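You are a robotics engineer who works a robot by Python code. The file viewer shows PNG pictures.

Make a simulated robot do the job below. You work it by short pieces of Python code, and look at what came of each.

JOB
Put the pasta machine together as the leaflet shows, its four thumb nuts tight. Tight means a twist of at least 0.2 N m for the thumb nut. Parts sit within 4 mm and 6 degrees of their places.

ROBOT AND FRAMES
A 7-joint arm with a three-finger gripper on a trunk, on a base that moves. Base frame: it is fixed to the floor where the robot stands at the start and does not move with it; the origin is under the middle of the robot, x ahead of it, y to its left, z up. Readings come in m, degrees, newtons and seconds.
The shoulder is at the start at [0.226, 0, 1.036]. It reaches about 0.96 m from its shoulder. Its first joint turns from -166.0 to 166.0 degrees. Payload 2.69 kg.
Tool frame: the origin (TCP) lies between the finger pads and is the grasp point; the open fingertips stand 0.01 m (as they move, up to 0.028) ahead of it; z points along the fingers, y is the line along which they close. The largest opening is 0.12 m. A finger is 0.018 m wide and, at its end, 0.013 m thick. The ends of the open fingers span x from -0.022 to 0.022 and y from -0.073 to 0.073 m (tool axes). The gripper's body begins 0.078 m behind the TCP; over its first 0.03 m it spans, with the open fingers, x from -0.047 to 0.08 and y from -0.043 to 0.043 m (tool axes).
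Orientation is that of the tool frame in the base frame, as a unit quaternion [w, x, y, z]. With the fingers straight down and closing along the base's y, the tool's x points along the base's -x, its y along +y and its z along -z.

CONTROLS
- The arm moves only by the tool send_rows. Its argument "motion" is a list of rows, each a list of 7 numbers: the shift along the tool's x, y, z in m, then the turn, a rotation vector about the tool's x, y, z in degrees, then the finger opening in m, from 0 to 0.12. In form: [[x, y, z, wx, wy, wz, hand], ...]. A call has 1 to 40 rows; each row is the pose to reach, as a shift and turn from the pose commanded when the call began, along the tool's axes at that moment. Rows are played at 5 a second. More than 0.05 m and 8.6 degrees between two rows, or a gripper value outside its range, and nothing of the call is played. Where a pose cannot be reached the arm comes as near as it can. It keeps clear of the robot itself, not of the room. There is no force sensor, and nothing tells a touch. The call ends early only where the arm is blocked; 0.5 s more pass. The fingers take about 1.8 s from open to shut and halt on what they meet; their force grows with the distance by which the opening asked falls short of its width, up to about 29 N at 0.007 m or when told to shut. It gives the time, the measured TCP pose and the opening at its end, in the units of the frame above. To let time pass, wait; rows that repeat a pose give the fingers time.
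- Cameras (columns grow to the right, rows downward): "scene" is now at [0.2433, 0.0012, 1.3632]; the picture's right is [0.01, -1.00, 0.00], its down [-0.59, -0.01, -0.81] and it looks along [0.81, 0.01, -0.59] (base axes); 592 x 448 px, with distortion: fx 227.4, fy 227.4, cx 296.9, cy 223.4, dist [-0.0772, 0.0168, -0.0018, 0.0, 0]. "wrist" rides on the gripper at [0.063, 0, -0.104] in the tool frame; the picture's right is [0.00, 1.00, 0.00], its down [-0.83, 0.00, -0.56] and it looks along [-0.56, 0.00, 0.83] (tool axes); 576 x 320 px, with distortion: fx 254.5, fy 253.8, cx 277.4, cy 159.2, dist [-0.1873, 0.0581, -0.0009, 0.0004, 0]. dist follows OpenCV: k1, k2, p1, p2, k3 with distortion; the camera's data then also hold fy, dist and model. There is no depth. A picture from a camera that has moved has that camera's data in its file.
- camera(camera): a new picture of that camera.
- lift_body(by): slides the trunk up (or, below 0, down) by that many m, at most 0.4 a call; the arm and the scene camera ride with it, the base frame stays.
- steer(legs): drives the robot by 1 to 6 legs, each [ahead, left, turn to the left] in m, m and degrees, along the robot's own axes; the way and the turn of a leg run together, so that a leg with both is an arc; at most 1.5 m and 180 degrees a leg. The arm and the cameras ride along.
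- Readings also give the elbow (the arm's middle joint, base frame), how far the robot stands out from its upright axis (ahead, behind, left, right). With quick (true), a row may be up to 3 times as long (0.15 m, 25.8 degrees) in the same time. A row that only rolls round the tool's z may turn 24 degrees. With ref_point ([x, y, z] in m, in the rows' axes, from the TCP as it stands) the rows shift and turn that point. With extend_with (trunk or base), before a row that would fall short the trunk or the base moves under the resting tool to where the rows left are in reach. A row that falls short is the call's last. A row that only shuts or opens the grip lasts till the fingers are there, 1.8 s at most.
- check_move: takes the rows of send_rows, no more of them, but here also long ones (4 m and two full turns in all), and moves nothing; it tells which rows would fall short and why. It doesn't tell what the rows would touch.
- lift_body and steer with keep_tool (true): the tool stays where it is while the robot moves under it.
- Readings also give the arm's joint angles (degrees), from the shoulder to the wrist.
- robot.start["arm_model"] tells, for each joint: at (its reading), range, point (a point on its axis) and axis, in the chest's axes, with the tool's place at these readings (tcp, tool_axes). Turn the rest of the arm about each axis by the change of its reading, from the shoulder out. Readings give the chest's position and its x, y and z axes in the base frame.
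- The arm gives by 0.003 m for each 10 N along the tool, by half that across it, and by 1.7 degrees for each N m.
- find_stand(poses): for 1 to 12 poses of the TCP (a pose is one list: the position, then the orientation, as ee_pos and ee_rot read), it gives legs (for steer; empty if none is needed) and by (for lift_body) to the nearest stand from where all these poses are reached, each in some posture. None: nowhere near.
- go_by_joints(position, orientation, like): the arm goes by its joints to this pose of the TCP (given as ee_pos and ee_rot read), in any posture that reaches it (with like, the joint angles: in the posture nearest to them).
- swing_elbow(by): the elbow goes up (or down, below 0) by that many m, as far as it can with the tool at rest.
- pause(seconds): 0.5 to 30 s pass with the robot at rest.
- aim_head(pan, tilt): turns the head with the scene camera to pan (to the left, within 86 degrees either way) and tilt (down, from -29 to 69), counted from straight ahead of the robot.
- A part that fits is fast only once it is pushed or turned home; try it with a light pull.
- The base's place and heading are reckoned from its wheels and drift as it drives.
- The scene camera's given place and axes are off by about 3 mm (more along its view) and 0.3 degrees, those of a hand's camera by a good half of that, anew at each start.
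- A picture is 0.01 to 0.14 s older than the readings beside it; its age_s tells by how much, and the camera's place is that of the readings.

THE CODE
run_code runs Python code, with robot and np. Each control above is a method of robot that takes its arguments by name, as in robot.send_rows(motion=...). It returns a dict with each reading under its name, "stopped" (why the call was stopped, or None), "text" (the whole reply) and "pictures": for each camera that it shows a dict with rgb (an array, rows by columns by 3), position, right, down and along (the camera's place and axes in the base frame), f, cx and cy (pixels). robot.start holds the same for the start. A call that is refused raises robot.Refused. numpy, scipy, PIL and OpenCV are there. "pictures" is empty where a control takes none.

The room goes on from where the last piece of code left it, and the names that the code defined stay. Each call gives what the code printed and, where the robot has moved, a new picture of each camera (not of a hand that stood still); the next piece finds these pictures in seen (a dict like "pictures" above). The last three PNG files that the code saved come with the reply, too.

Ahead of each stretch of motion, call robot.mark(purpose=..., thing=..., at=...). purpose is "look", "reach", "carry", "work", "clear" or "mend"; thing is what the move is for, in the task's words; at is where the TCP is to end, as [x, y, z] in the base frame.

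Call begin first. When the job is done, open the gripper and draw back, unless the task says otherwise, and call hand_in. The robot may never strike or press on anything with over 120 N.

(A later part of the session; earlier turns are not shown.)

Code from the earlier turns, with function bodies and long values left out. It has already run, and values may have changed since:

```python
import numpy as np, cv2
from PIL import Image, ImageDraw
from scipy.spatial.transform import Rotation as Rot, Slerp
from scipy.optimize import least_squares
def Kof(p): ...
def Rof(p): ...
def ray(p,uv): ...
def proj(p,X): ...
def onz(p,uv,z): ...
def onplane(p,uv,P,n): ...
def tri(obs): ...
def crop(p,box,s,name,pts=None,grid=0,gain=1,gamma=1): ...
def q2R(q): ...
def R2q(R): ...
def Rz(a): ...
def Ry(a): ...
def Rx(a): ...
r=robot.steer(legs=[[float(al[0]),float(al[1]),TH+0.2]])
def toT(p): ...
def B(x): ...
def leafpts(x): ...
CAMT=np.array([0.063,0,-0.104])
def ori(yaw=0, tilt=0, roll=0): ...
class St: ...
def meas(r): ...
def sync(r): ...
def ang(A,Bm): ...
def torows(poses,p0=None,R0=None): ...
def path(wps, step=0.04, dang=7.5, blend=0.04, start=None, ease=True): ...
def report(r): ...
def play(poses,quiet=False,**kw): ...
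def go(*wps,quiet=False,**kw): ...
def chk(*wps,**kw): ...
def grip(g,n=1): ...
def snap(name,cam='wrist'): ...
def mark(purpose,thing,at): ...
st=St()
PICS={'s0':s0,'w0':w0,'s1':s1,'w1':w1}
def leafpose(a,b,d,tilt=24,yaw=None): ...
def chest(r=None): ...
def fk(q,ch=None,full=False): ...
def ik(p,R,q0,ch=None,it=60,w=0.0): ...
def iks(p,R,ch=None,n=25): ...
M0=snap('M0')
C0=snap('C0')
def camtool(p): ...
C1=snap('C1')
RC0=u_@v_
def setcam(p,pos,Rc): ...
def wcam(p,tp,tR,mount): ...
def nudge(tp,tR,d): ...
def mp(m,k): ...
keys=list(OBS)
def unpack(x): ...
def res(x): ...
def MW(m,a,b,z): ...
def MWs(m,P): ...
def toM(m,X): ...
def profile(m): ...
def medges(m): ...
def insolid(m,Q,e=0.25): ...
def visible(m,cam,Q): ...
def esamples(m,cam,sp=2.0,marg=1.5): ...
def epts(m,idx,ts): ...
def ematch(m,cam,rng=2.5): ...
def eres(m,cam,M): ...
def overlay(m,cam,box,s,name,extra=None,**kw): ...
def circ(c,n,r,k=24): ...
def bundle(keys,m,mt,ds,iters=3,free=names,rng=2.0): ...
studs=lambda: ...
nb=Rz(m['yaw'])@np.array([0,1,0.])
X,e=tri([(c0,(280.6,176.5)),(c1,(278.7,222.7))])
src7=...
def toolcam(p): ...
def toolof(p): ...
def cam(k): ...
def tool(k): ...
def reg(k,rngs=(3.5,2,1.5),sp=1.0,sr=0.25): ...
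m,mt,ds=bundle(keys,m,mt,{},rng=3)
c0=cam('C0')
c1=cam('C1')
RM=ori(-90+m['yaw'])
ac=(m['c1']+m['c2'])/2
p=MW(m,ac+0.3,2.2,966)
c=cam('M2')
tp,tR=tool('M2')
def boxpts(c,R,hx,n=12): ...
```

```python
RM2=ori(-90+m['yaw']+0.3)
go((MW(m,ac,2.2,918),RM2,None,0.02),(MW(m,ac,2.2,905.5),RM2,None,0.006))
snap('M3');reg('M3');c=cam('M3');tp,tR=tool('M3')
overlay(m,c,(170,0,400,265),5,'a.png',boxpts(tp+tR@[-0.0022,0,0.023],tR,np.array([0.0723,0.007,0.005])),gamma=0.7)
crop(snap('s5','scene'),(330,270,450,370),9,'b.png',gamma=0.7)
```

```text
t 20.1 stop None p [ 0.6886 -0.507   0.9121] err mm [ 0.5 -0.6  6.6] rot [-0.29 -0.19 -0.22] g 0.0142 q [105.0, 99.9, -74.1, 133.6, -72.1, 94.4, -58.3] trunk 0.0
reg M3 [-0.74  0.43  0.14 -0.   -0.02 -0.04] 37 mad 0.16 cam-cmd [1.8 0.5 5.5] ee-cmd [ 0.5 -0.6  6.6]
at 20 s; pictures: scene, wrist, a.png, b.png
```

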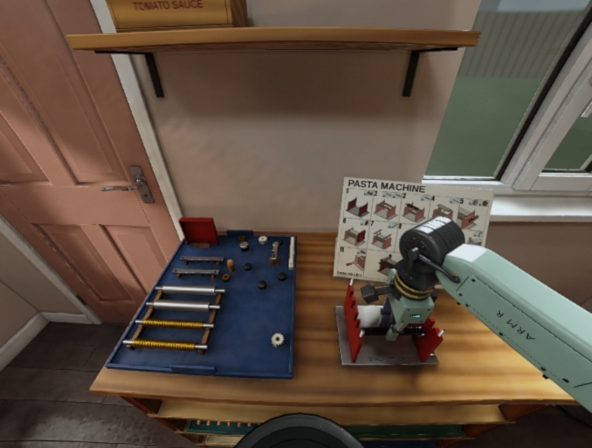

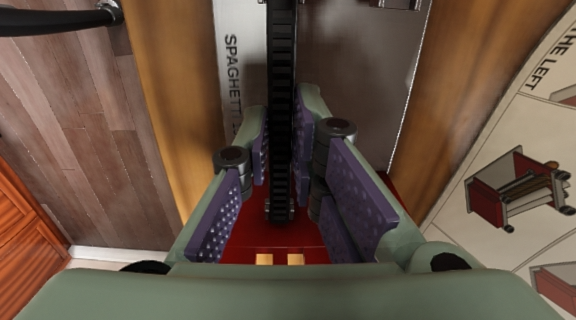

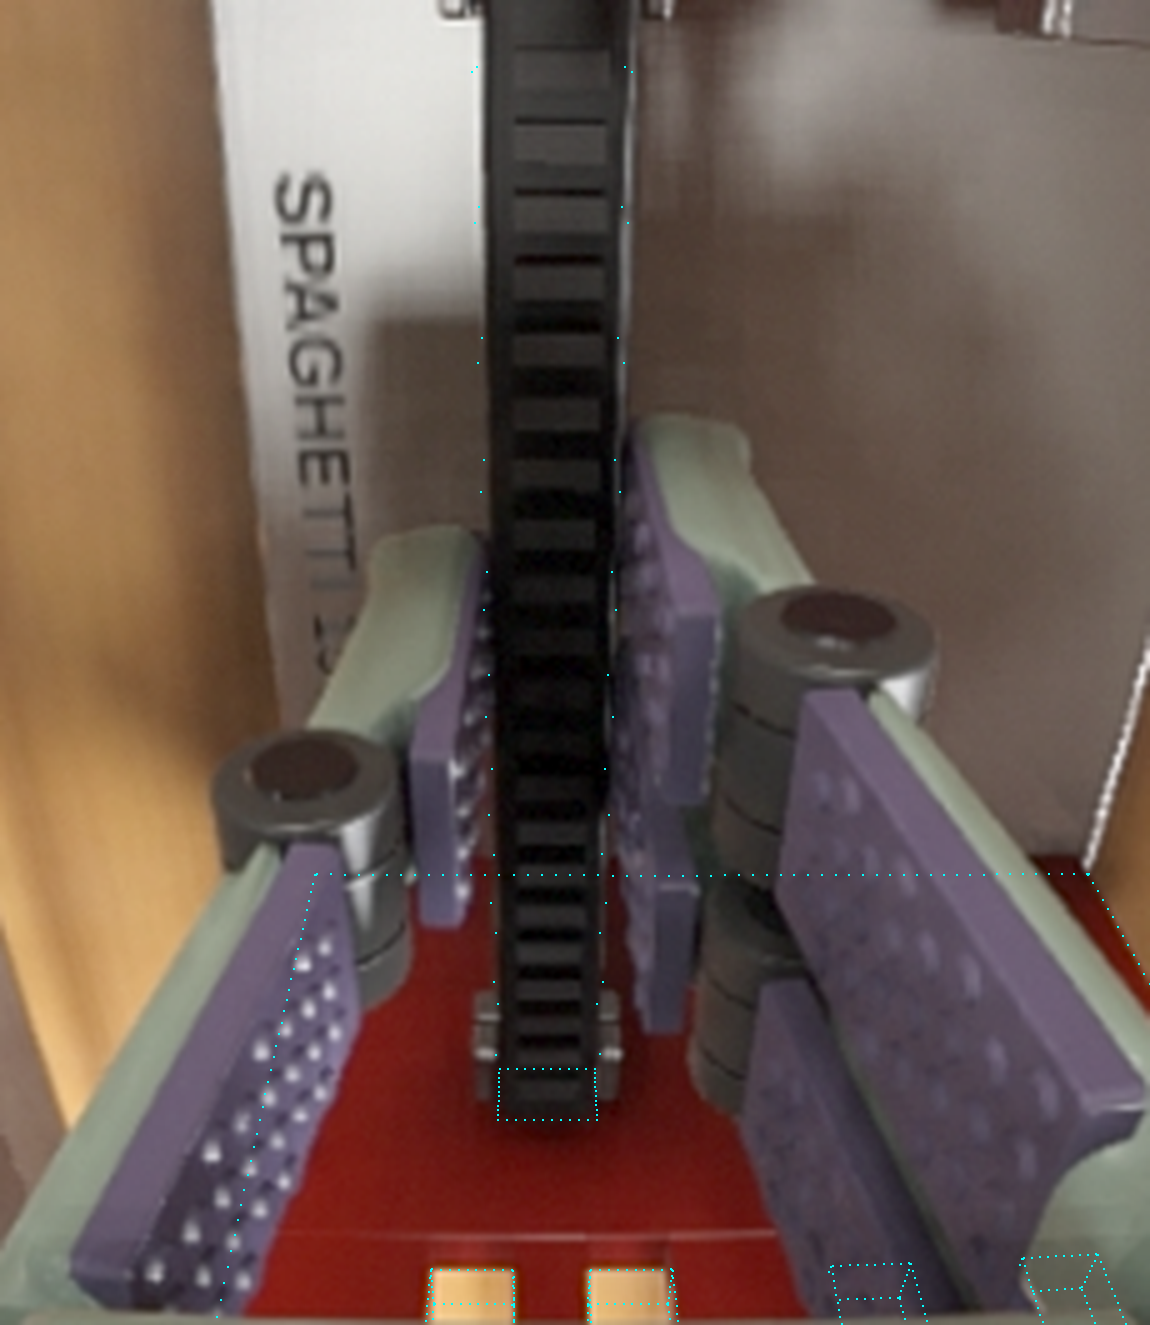

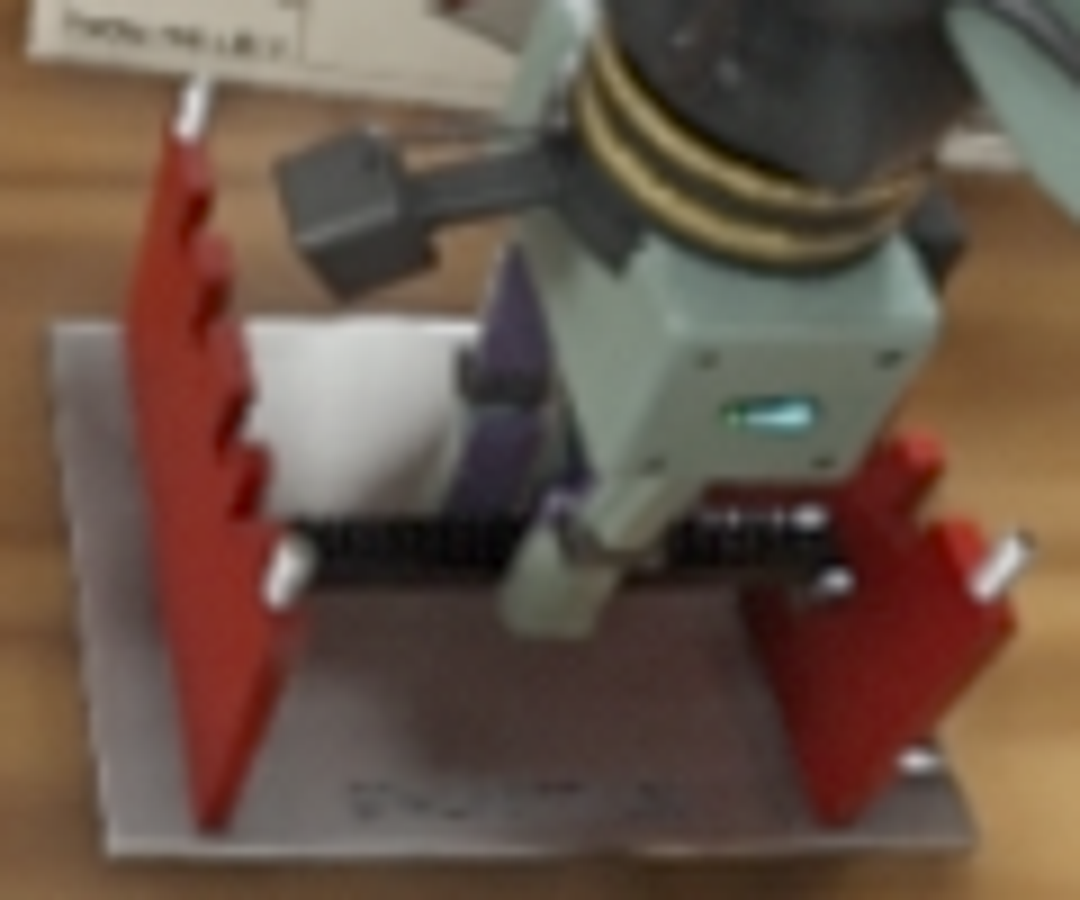

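```python
ds['M3']=np.array([0.3,0.3,5.4,0,0,0]);c=cam('M3');tp,tR=tool('M3')
overlay(m,c,(245,165,315,270),12,'a.png',boxpts(tp+tR@[-0.0022,0,0.023],tR,np.array([0.0723,0.007,0.005])),gamma=0.6,grid=10)
crop(c,(245,0,400,30),9,'b.png',gamma=0.6,grid=10)
for uv in [(267,198),(267,203),(267,210.5),(267,219.5)]: print(toM(m,onplane(c,uv,MW(m,0,-m['h'],0),nb)),toM(m,onplane(c,uv,MW(m,0,-m['h']+10,0),nb)))
print(toM(m,onplane(c,(278.7,222.7),MW(m,0,-72.3,0),nb)))
```

```text
[-38.4188 -74.7665 863.2714] [-37.883  -64.7649 874.1393]
[-38.2389 -74.766  869.0839] [-37.7159 -64.7644 879.5354]
[-37.9855 -74.7652 877.3443] [-37.4807 -64.7637 887.2039]
[-37.705  -74.7644 886.6034] [-37.2203 -64.7629 895.7994]
[-29.1802 -72.3877 891.8234]
at 20 s; pictures: a.png, b.png
```

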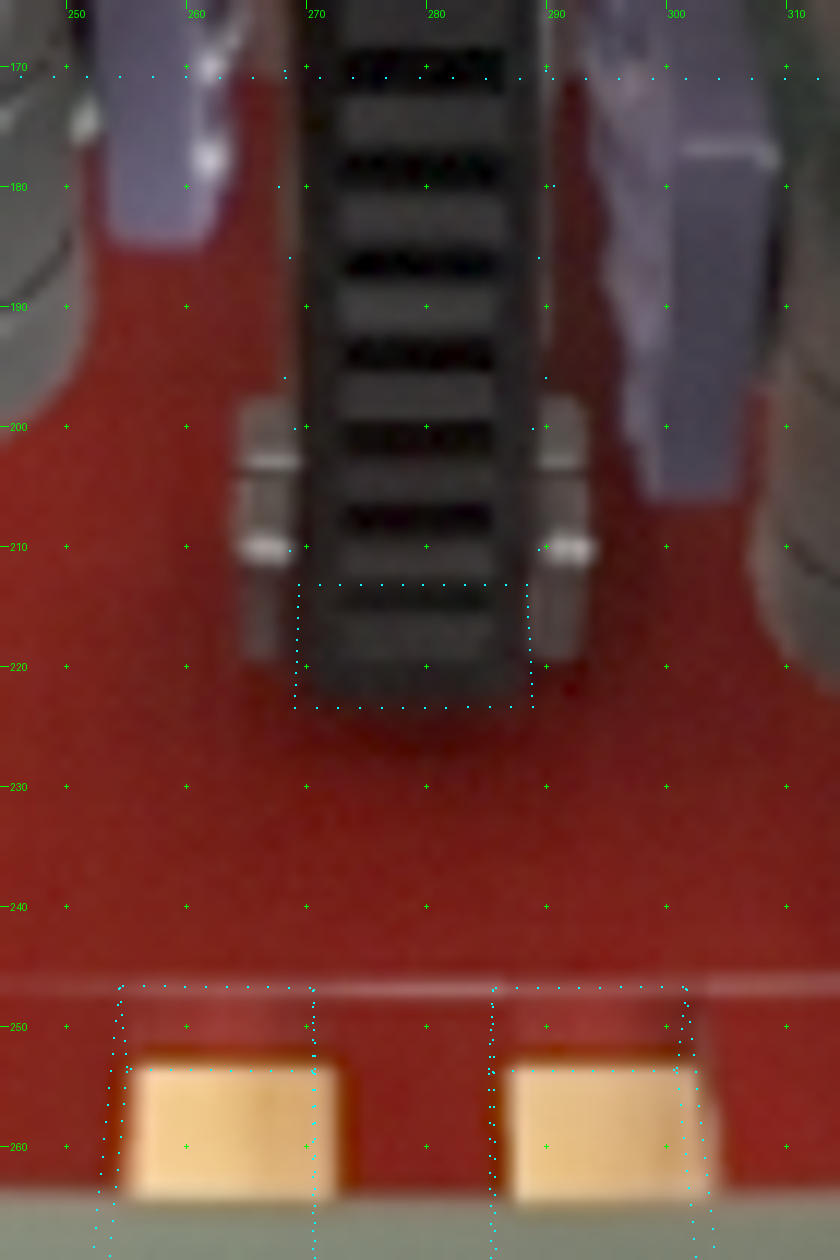

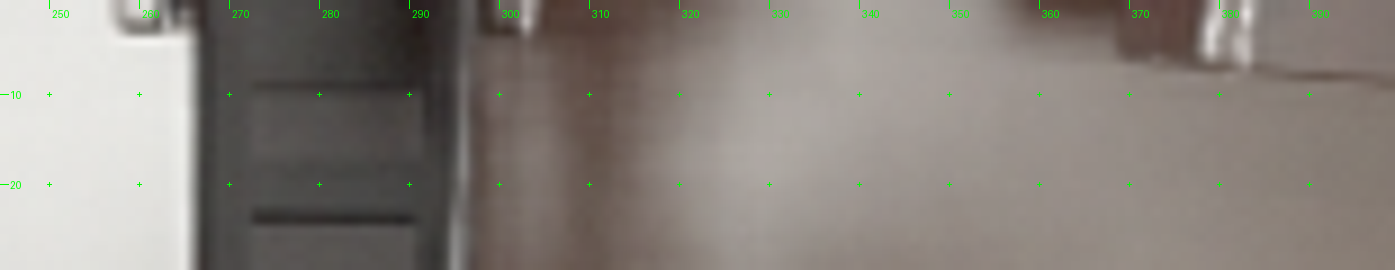

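```python
mark('clear','black comb',st.p+[0,0,0.08])
go((st.p+[0,0,0.005],None,0.036),ease=False)
snap('M4');crop(PICS['M4'],(200,0,360,270),4,'a.png',gamma=0.6)
p=np.array([0.975,-0.279,0.925])
mark('reach','white scraper',(0.997,-0.28,0.855))
go((st.p+[0,0,0.095],None,None),((0.80,-0.34,1.0),ori(-40),0.05),(p,ori(0),0.06),blend=0.06)
snap('D0');crop(cam('D0'),(150,0,480,270),4.5,'b.png',grid=20,gamma=0.8)
crop(snap('s6','scene'),(330,270,450,370),9,'c.png',gamma=0.7)
```

```text
t 21.0 stop None p [ 0.6888 -0.5072  0.9116] err mm [ 0.6 -0.7  1.1] rot [ 0.19 -0.29 -0.12] g 0.0358 q [105.2, 99.7, -73.9, 133.5, -71.8, 94.4, -58.6] trunk 0.0
t 24.6 stop None p [ 0.9757 -0.2787  0.9247] err mm [ 0.7  0.3 -0.3] rot [-0.13  0.5  -0.07] g 0.0602 q [41.2, 100.2, -82.4, 87.3, -79.8, 98.3, -132.4] trunk 0.0
at 25 s; pictures: scene, wrist, a.png, b.png, c.png
```

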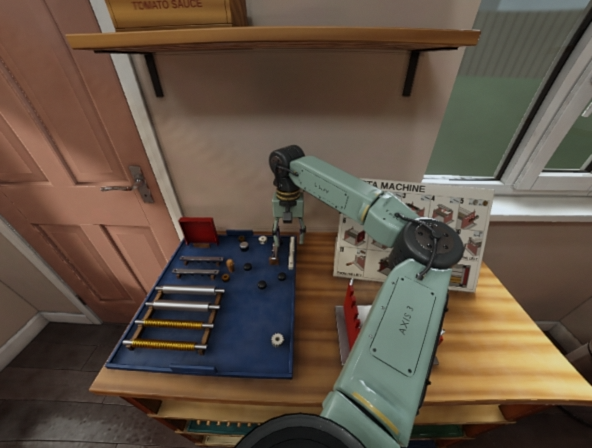

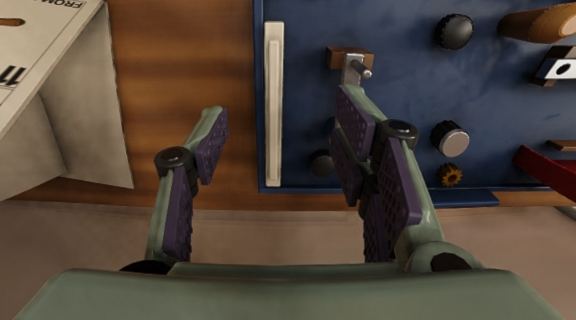

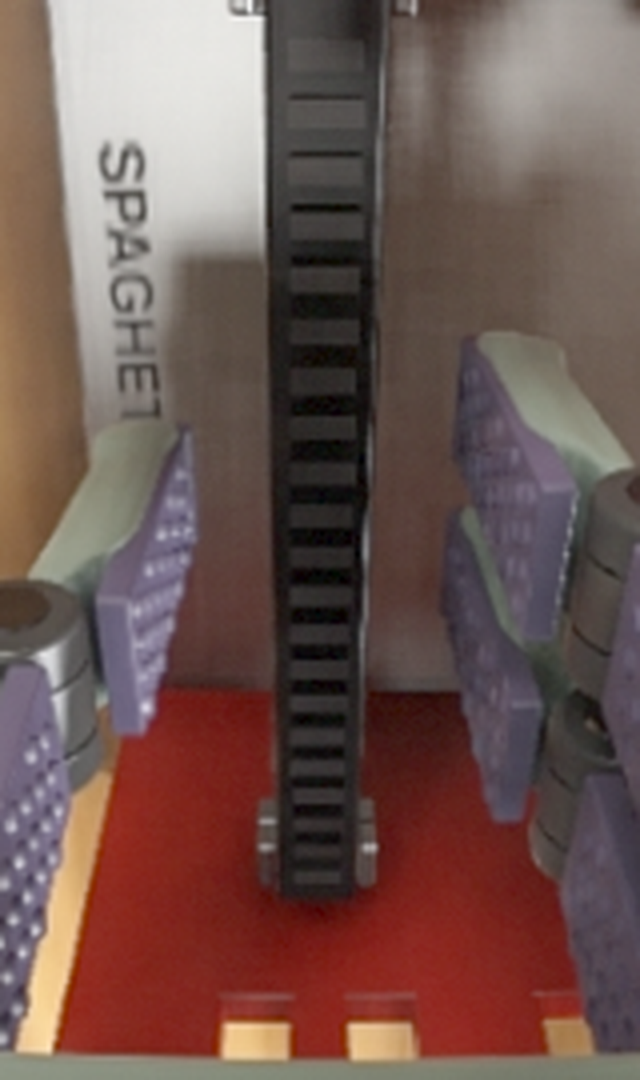

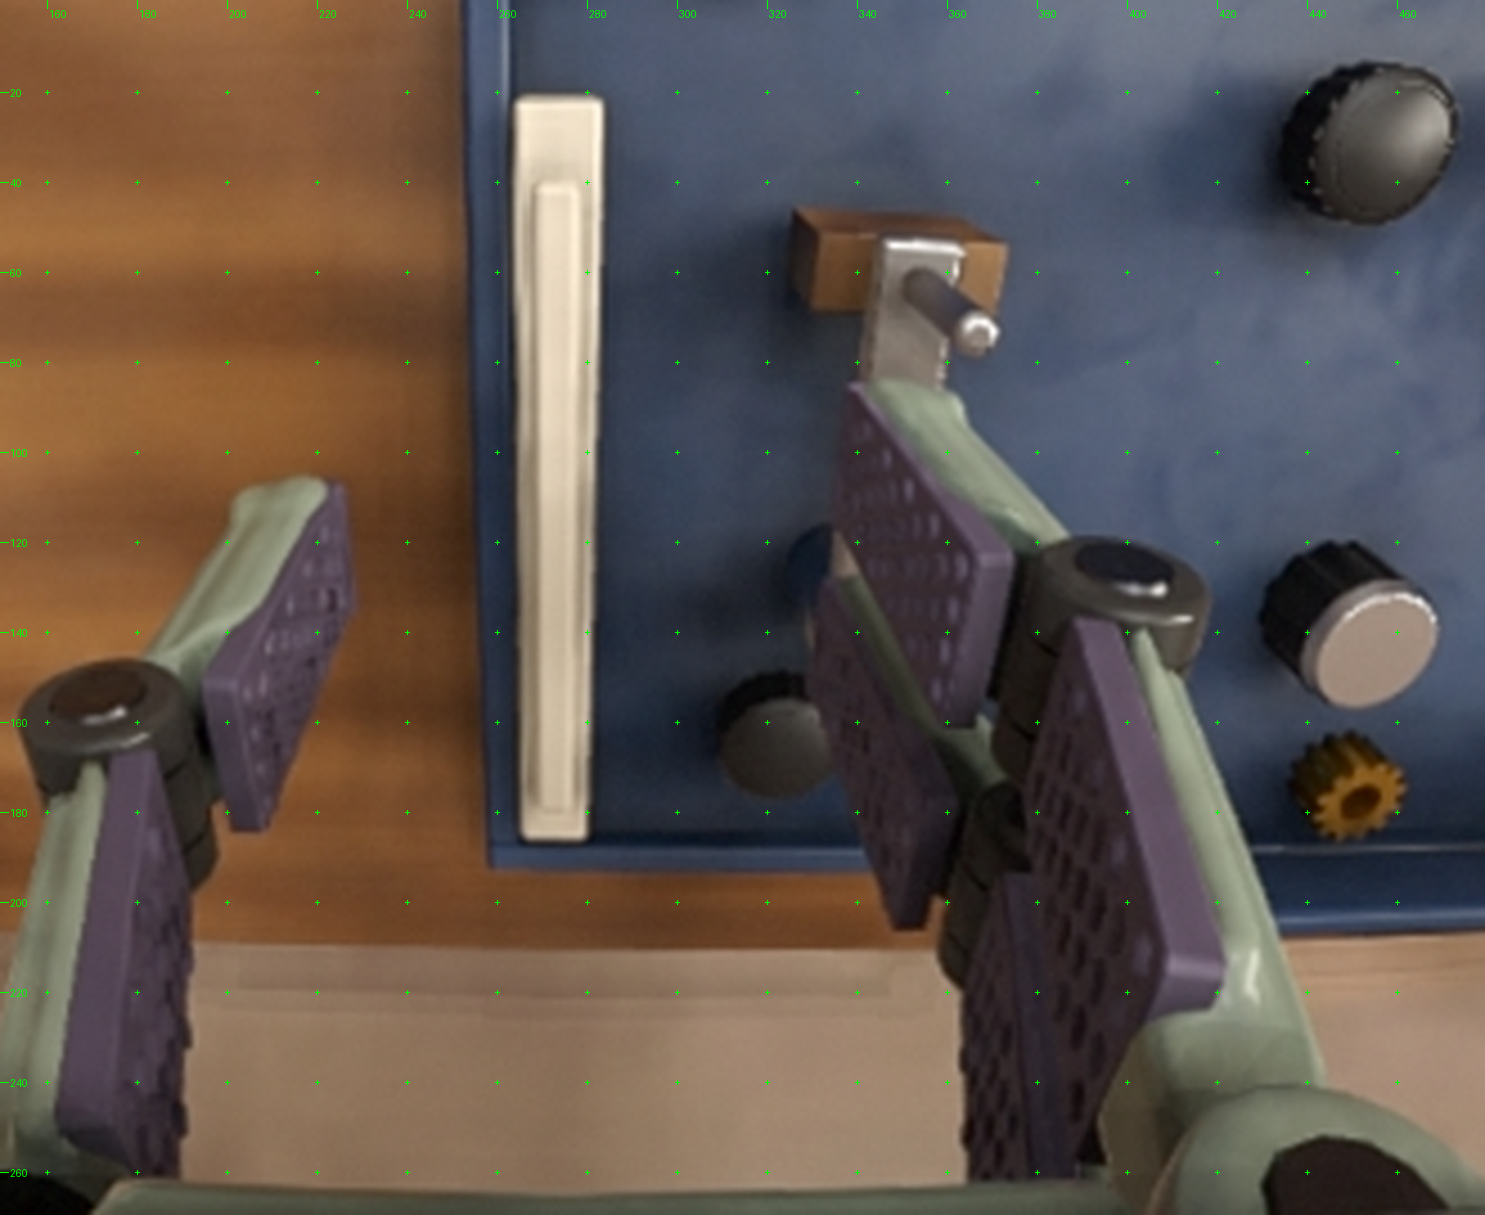

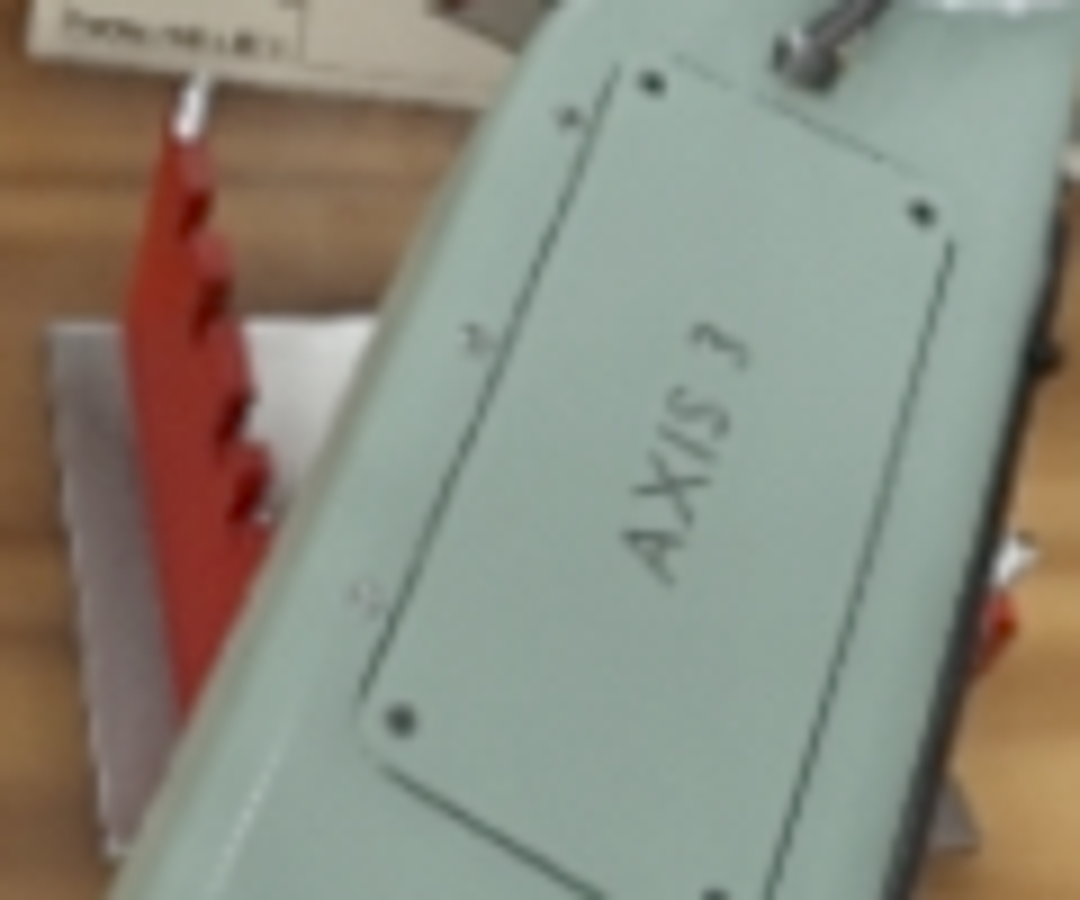

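```python
crop(M0,(375,170,435,265),12,'a.png',grid=10,gamma=0.6)
crop(M0,(415,25,475,110),12,'b.png',grid=10,gamma=0.6)
im1=crop(C0,(125,0,175,100),10,None,grid=10,gamma=0.6);im2=crop(PICS['D0'],(245,0,295,100),10,None,grid=10,gamma=0.8)
def hcat(ims,name):
    W=sum(i.width for i in ims);H=max(i.height for i in ims);o=Image.new('RGB',(W,H));x=0
    for i in ims: o.paste(i,(x,0));x+=i.width
    o.save(name)
hcat([im1,im2,crop(C1,(30,0,80,100),10,None,grid=10,gamma=0.6)],'c.png')
```

```text
at 25 s; pictures: a.png, b.png, c.png
```

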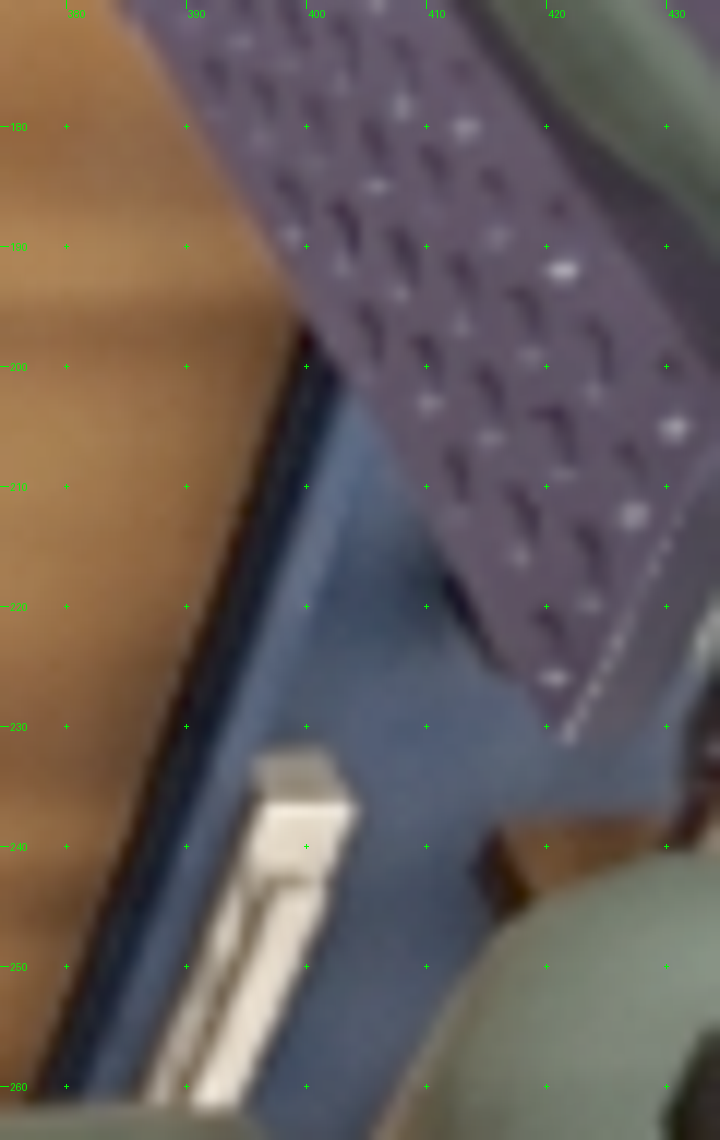

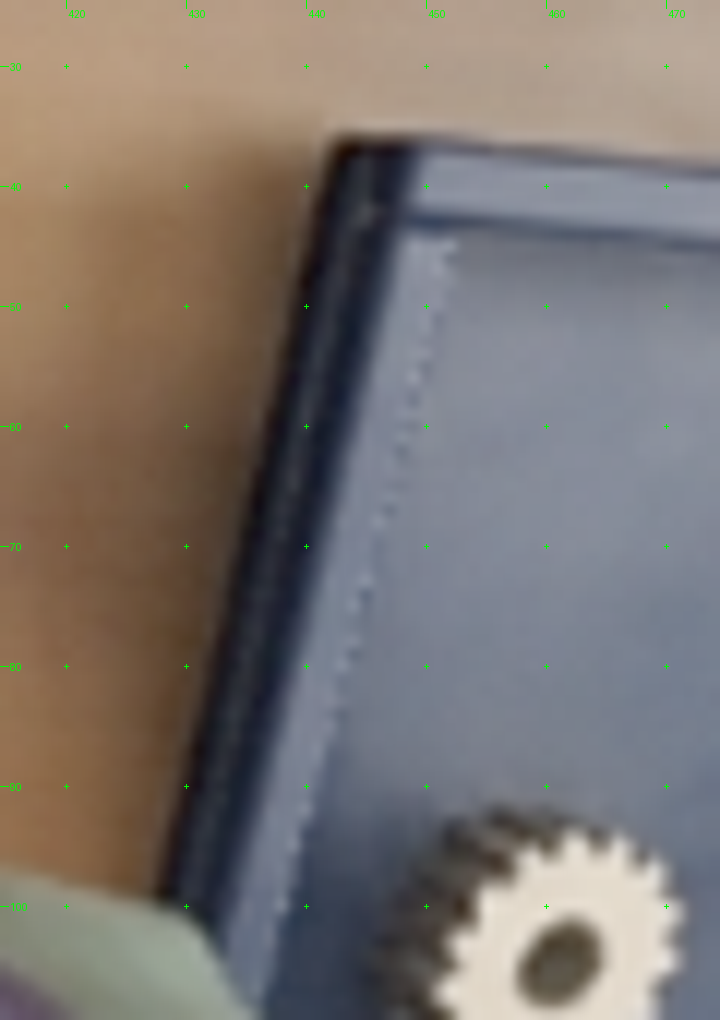

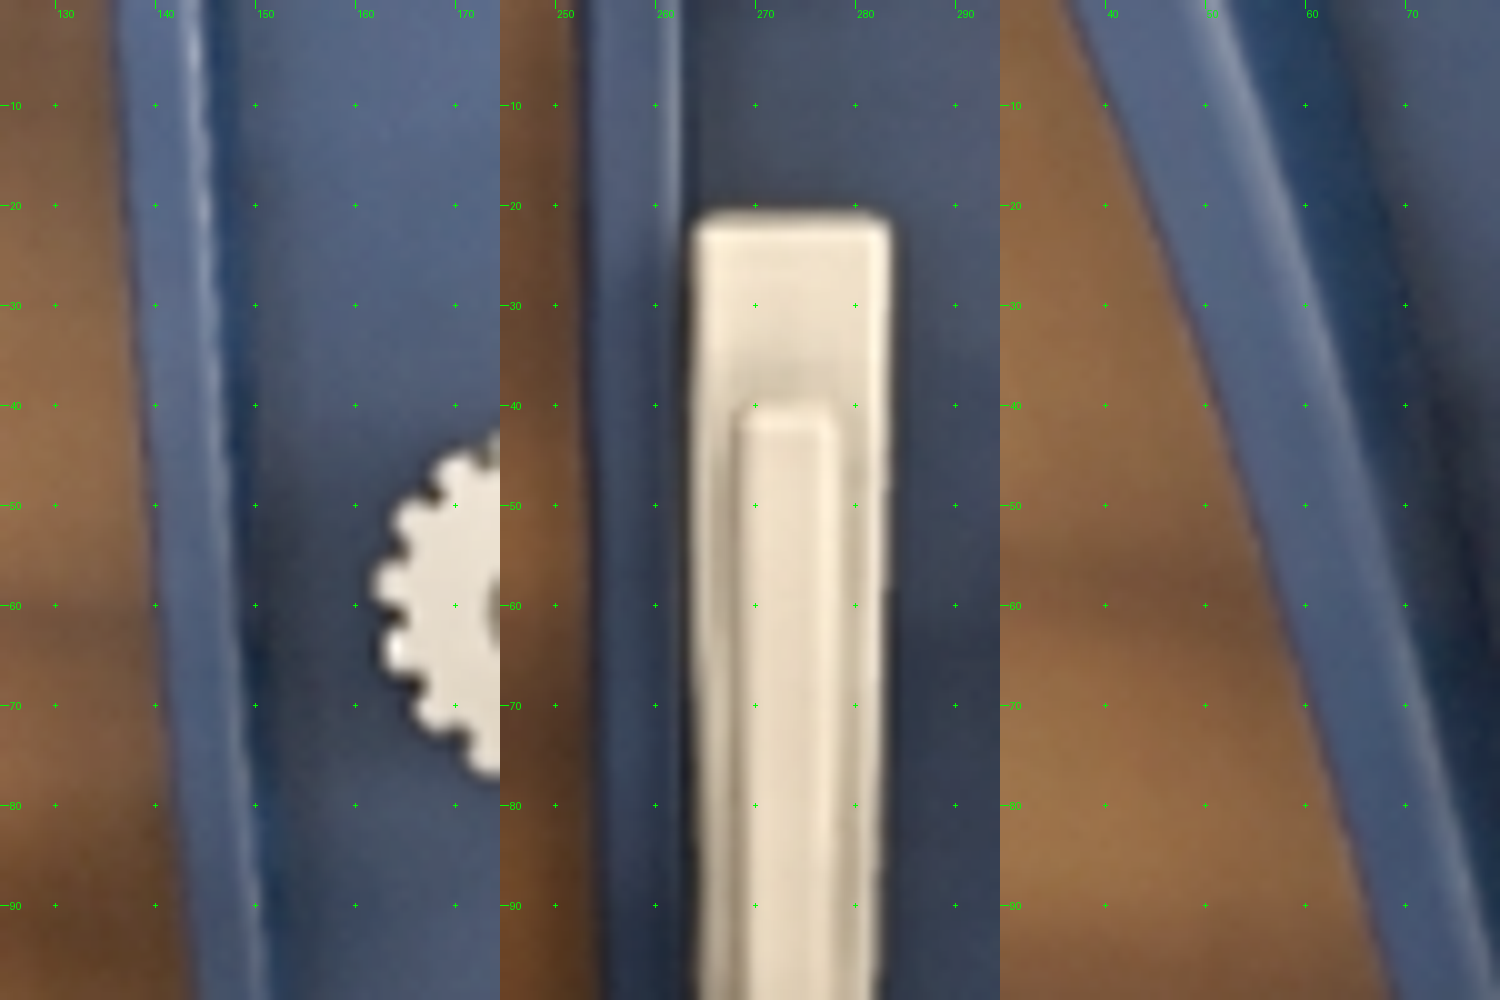

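```python
cm,c0,c1,d0=cam('M0'),cam('C0'),cam('C1'),cam('D0')
print('rim outer top')
for z in(.826,.829,.832,.835):
    print(z,onz(cm,(444.3,58),z)[:2],onz(cm,(435.5,95),z)[:2],onz(c0,(138,35),z)[:2],onz(c1,(53.5,50),z)[:2],'|',onz(cm,(397.3,220),z)[:2],onz(cm,(385.5,250),z)[:2],onz(d0,(252.8,20),z)[:2],onz(d0,(254,80),z)[:2])
print('scraper near top',*tri([(cm,(400,236.6)),(d0,(273.6,21.5))]))
print('ridge near top',*tri([(cm,(399.3,243.3)),(d0,(273,40.7))]))
print('near bottom',onplane(cm,(398.5,232),onz(d0,(273.6,21),.836),np.array([1,0,0.])))
for z in(.834,.836,.838):
    a=onz(d0,(273.6,20.7),z);b=onz(d0,(272.8,186.3),z);print(a,b,np.linalg.norm(a-b),(a+b)/2,np.degrees(np.arctan2(*(b-a)[[1,0]])),np.linalg.norm(onz(d0,(263.8,25),z)-onz(d0,(283.6,25),z)))
print('rim inner',onz(d0,(262.6,15),.830))
print('crank',onz(d0,(344,70),.85),onz(d0,(326,46),.824),onz(d0,(331,52),.845))
```

```text
rim outer top
0.826 [ 0.6419 -0.2897] [ 0.6881 -0.2898] [ 0.6793 -0.298 ] [ 0.6952 -0.3001] | [ 0.8967 -0.2931] [ 0.9699 -0.2955] [ 0.9258 -0.298 ] [ 0.9718 -0.2989]
0.829 [ 0.6416 -0.2917] [ 0.6873 -0.2918] [ 0.6788 -0.2964] [ 0.6945 -0.2974] | [ 0.8938 -0.2951] [ 0.9663 -0.2975] [ 0.9256 -0.2978] [ 0.9709 -0.2986]
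0.832 [ 0.6413 -0.2937] [ 0.6866 -0.2939] [ 0.6783 -0.2949] [ 0.6937 -0.2947] | [ 0.891  -0.2971] [ 0.9628 -0.2995] [ 0.9254 -0.2975] [ 0.97   -0.2983]
0.835 [ 0.6411 -0.2957] [ 0.6859 -0.2959] [ 0.6778 -0.2933] [ 0.693 -0.292] | [ 0.8882 -0.299 ] [ 0.9592 -0.3014] [ 0.9252 -0.2973] [ 0.9692 -0.2981]
scraper near top [ 0.9267 -0.283   0.8351] [0.252  0.6107]
ridge near top [ 0.9391 -0.283   0.8393] [0.0966 0.2345]
near bottom [ 0.926  -0.2823  0.825 ]
[ 0.9259 -0.2827  0.834 ] [ 1.0763 -0.2846  0.834 ] 0.15034686225229793 [ 1.0011 -0.2837  0.834 ] -0.7352867056292743 0.014028342717878553
[ 0.9258 -0.2827  0.836 ] [ 1.0746 -0.2846  0.836 ] 0.14880516304703573 [ 1.0002 -0.2836  0.836 ] -0.7352867056292887 0.013884492128013839
[ 0.9257 -0.2826  0.838 ] [ 1.0729 -0.2845  0.838 ] 0.14726346384177352 [ 0.9993 -0.2836  0.838 ] -0.7352867056292817 0.013740641538149127
rim inner [ 0.9222 -0.2906  0.83  ]
crank [ 0.9569 -0.233   0.85  ] [ 0.9448 -0.2424  0.824 ] [ 0.9456 -0.2424  0.845 ]
at 25 s; pictures: none, as the robot has not moved
```

```python
ct=wcam(C1,np.zeros(3),np.eye(3),mt)
print(onplane(ct,(264,105.5),(0.009,0,0),np.array([1,0,0.])),onplane(ct,(297,83.5),(0.022,0,0),np.array([1,0,0.])))
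R=ori(-0.7);p=np.array([1.0002,-0.2836,0.8597])
mark('reach','white scraper',p)
go((p+[0,0,0.025],R,0.032),(p,R,0.028,0.015))
grip(0.0)
snap('D1');crop(cam('D1'),(180,0,420,270),4,'a.png',grid=20,gamma=0.8)
```

```text
[ 0.009  -0.0085  0.029 ] [0.022  0.0092 0.0278]
t 25.9 stop None p [ 1.0003 -0.284   0.8641] err mm [ 0.1 -0.4  4.4] rot [-0.22  0.05 -0.2 ] g 0.0279 q [39.3, 95.7, -87.2, 83.6, -84.7, 93.6, -134.5] trunk 0.0
t 26.9 stop None p [ 1.0003 -0.2843  0.8645] err mm [ 0.1 -0.7  4.8] rot [ 0.    0.   -0.07] g 0.014 q [39.5, 95.6, -87.1, 83.7, -84.8, 93.4, -134.7] trunk 0.0
at 27 s; pictures: scene, wrist, a.png
```

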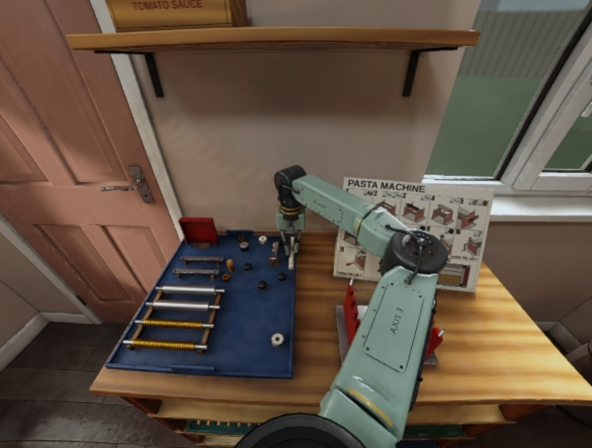

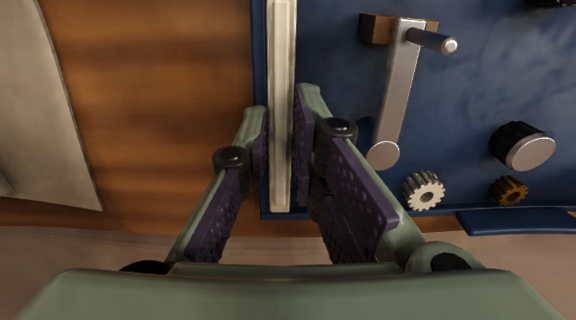

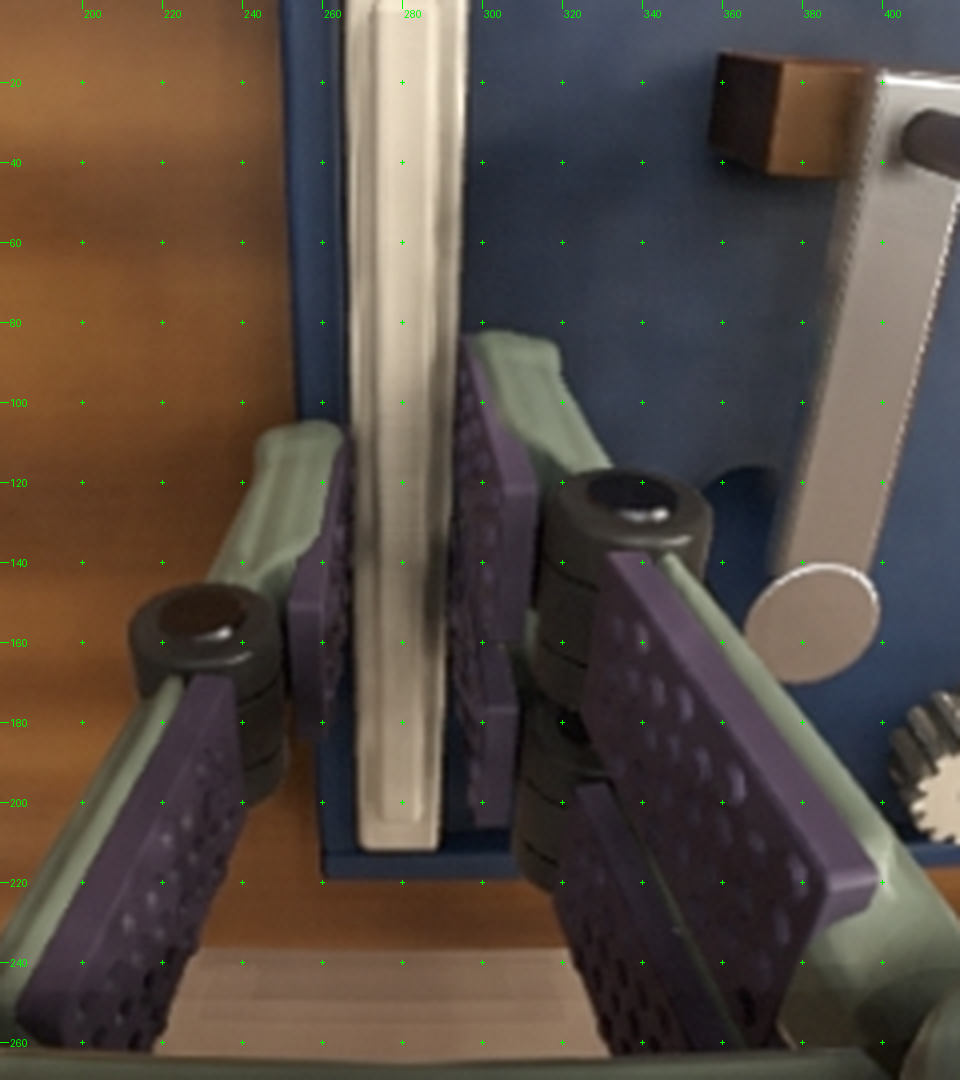

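```python
for x in(-0.073,-0.0744): print(onplane(ct,(279,211.8),(x,0,0),np.array([1,0,0.])),onplane(ct,(278.7,222.7),(x-0.001,0,0),np.array([1,0,0.])))
print((toolcam(PICS['D1'])[0]-st.p)*1e3,(toolcam(PICS['D0'])[0]-PICS['D0']['cmd'][0])*1e3)
crop(cam('D1'),(235,70,330,190),10,'a.png',grid=10,gamma=0.7)
crop(cam('D1'),(340,0,576,240),5,'b.png',grid=20,gamma=0.7)
```

```text
[-0.073   0.0001  0.0281] [-0.074  -0.0002  0.0183]
[-0.0744  0.0001  0.0294] [-0.0754 -0.0002  0.0195]
[ 0.7568 -0.5039  2.8912] [ 0.1336 -0.0563 -1.0036]
at 27 s; pictures: a.png, b.png
```

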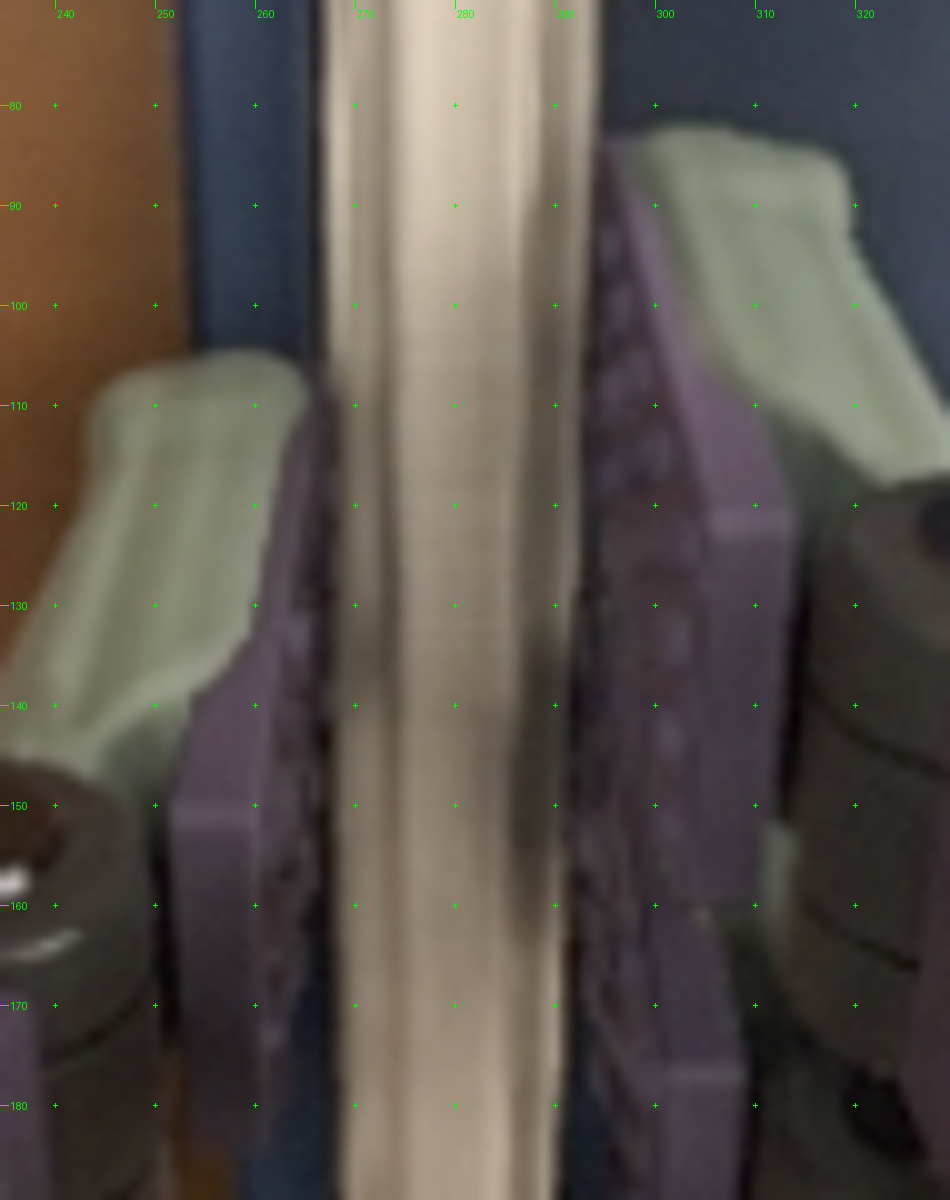

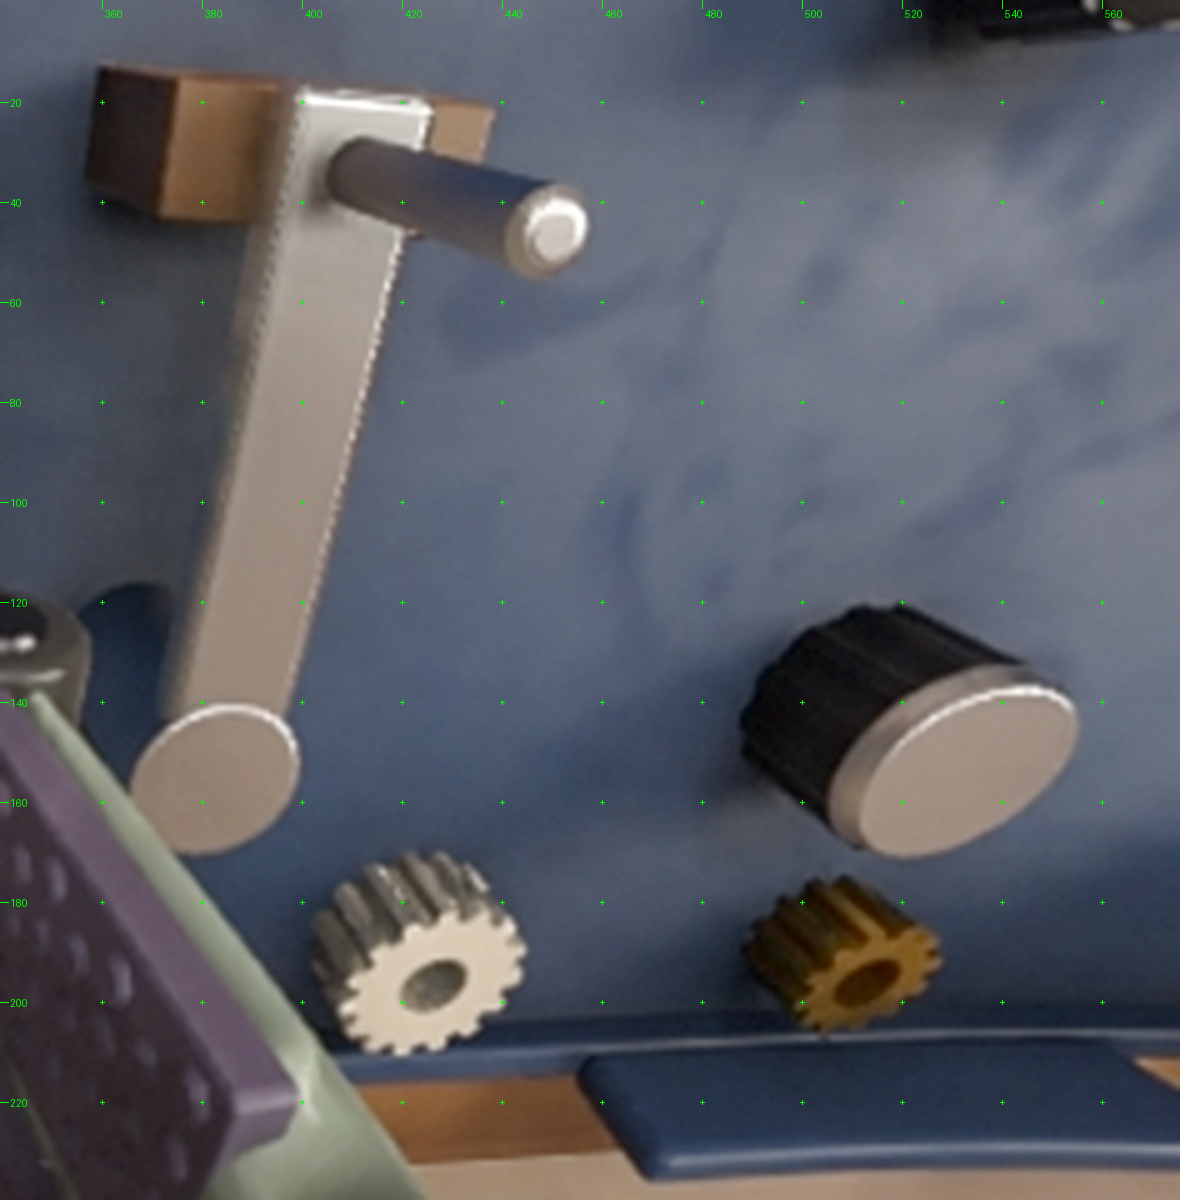

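```python
p=np.array([1.0004,-0.2672,0.8640])
mark('reach','white scraper',p-[0,0,0.0065])
go((st.p+[0,0.003,0.0043],None,None,0.008),(p,None,None,0.008),blend=0.002)
play([(p,st.R,0.0195),(p-[0,0,0.003],st.R,0.0195),(p-[0,0,0.0065],st.R,0.0195)])
grip(0.0)
snap('D2');crop(cam('D2'),(180,0,420,270),4,'a.png',grid=20,gamma=0.8)
```

```text
t 28.0 stop None p [ 1.0013 -0.2687  0.8655] err mm [ 0.9 -1.5  1.5] rot [ 0.11 -0.02 -0.2 ] g 0.014 q [37.9, 95.8, -87.0, 83.5, -84.5, 93.4, -133.2] trunk 0.0
t 29.3 stop None p [ 1.0016 -0.2687  0.8583] err mm [ 1.2 -1.5  0.8] rot [ 0.11 -0.02 -0.2 ] g 0.019 q [38.0, 95.3, -87.5, 83.8, -84.9, 92.9, -133.0] trunk 0.0
t 30.1 stop None p [ 1.0017 -0.2686  0.8583] err mm [ 1.3 -1.4  0.8] rot [ 0.11 -0.02 -0.2 ] g 0.014 q [38.0, 95.3, -87.5, 83.8, -84.9, 92.9, -133.0] trunk 0.0
at 30 s; pictures: scene, wrist, a.png
```

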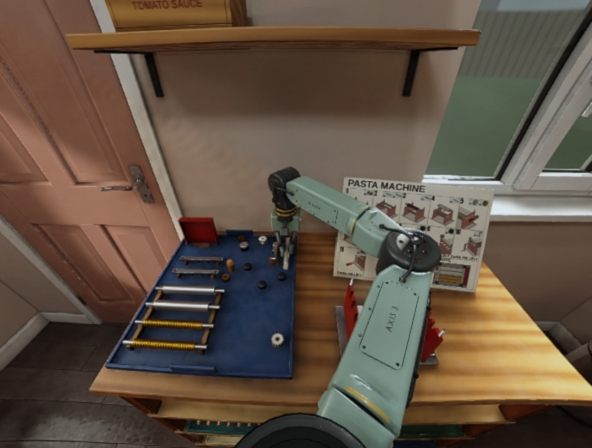

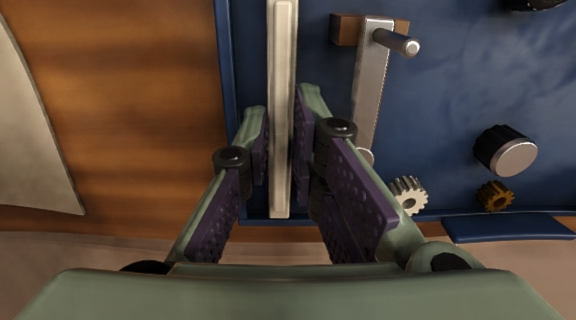

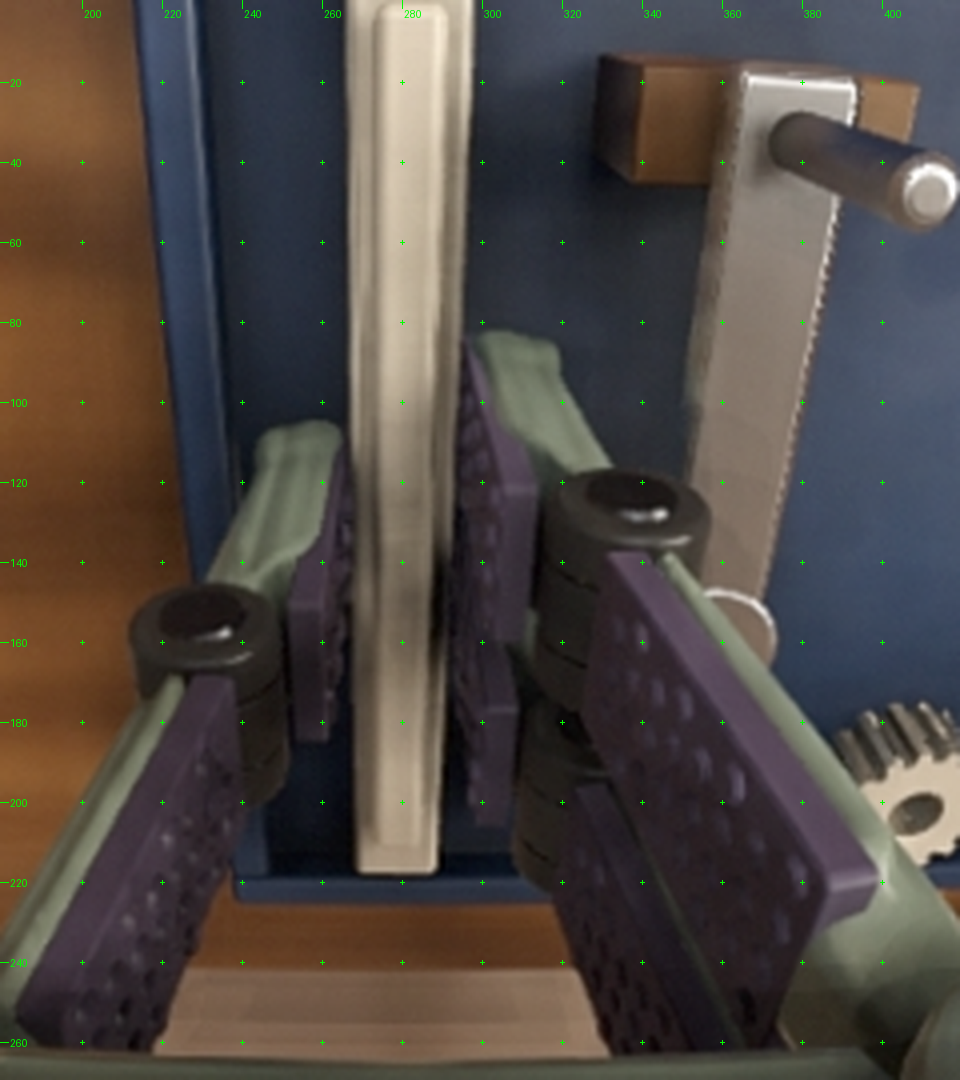

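```python
for z in(0.021,0.0225,0.024):
    print(z,onz(ct,(278.7,218),z),onz(ct,(282.2,0.8),z-0.0043),onz(ct,(282,10),z))
RM2=ori(-90+m['yaw']+0.3)
ar=(m['c3']+m['c4'])/2
mark('carry','white scraper',MW(m,ar,0.5,914))
p=MW(m,ar,0.5,970)
go((st.p+[0,0,0.075],None,None),((0.86,-0.33,1.0),ori(-35),None),(p+[0,0.01,0.035],RM2,None),(p,RM2,None,0.025),blend=0.05)
snap('M5');reg('M5');c=cam('M5');tp,tR=tool('M5')
overlay(m,c,(170,0,400,265),5,'a.png',boxpts(tp+tR@[-0.0005,0,0.028],tR,np.array([0.0735,0.007,0.0055])),gamma=0.7)
crop(snap('s7','scene'),(330,270,450,370),9,'b.png',gamma=0.7)
```

```text
0.021 [-0.0721 -0.0002  0.021 ] [0.0623 0.0009 0.0167] [0.0584 0.0009 0.021 ]
0.0225 [-0.0737 -0.0002  0.0225] [0.0623 0.001  0.0182] [0.0584 0.001  0.0225]
0.024 [-0.0753 -0.0002  0.024 ] [0.0623 0.001  0.0197] [0.0583 0.001  0.024 ]
t 34.0 stop None p [ 0.7437 -0.5084  0.9716] err mm [0.8 0.7 1.6] rot [ 0.22 -0.13  0.04] g 0.014 q [96.2, 105.6, -70.5, 121.2, -66.3, 97.6, -60.0] trunk 0.0
reg M5 [ 0.34  0.5  -0.11  0.07  0.05 -0.  ] 113 mad 0.20 cam-cmd [ 0.5 -0.4  0.7] ee-cmd [0.8 0.7 1.6]
at 34 s; pictures: scene, wrist, a.png, b.png
```

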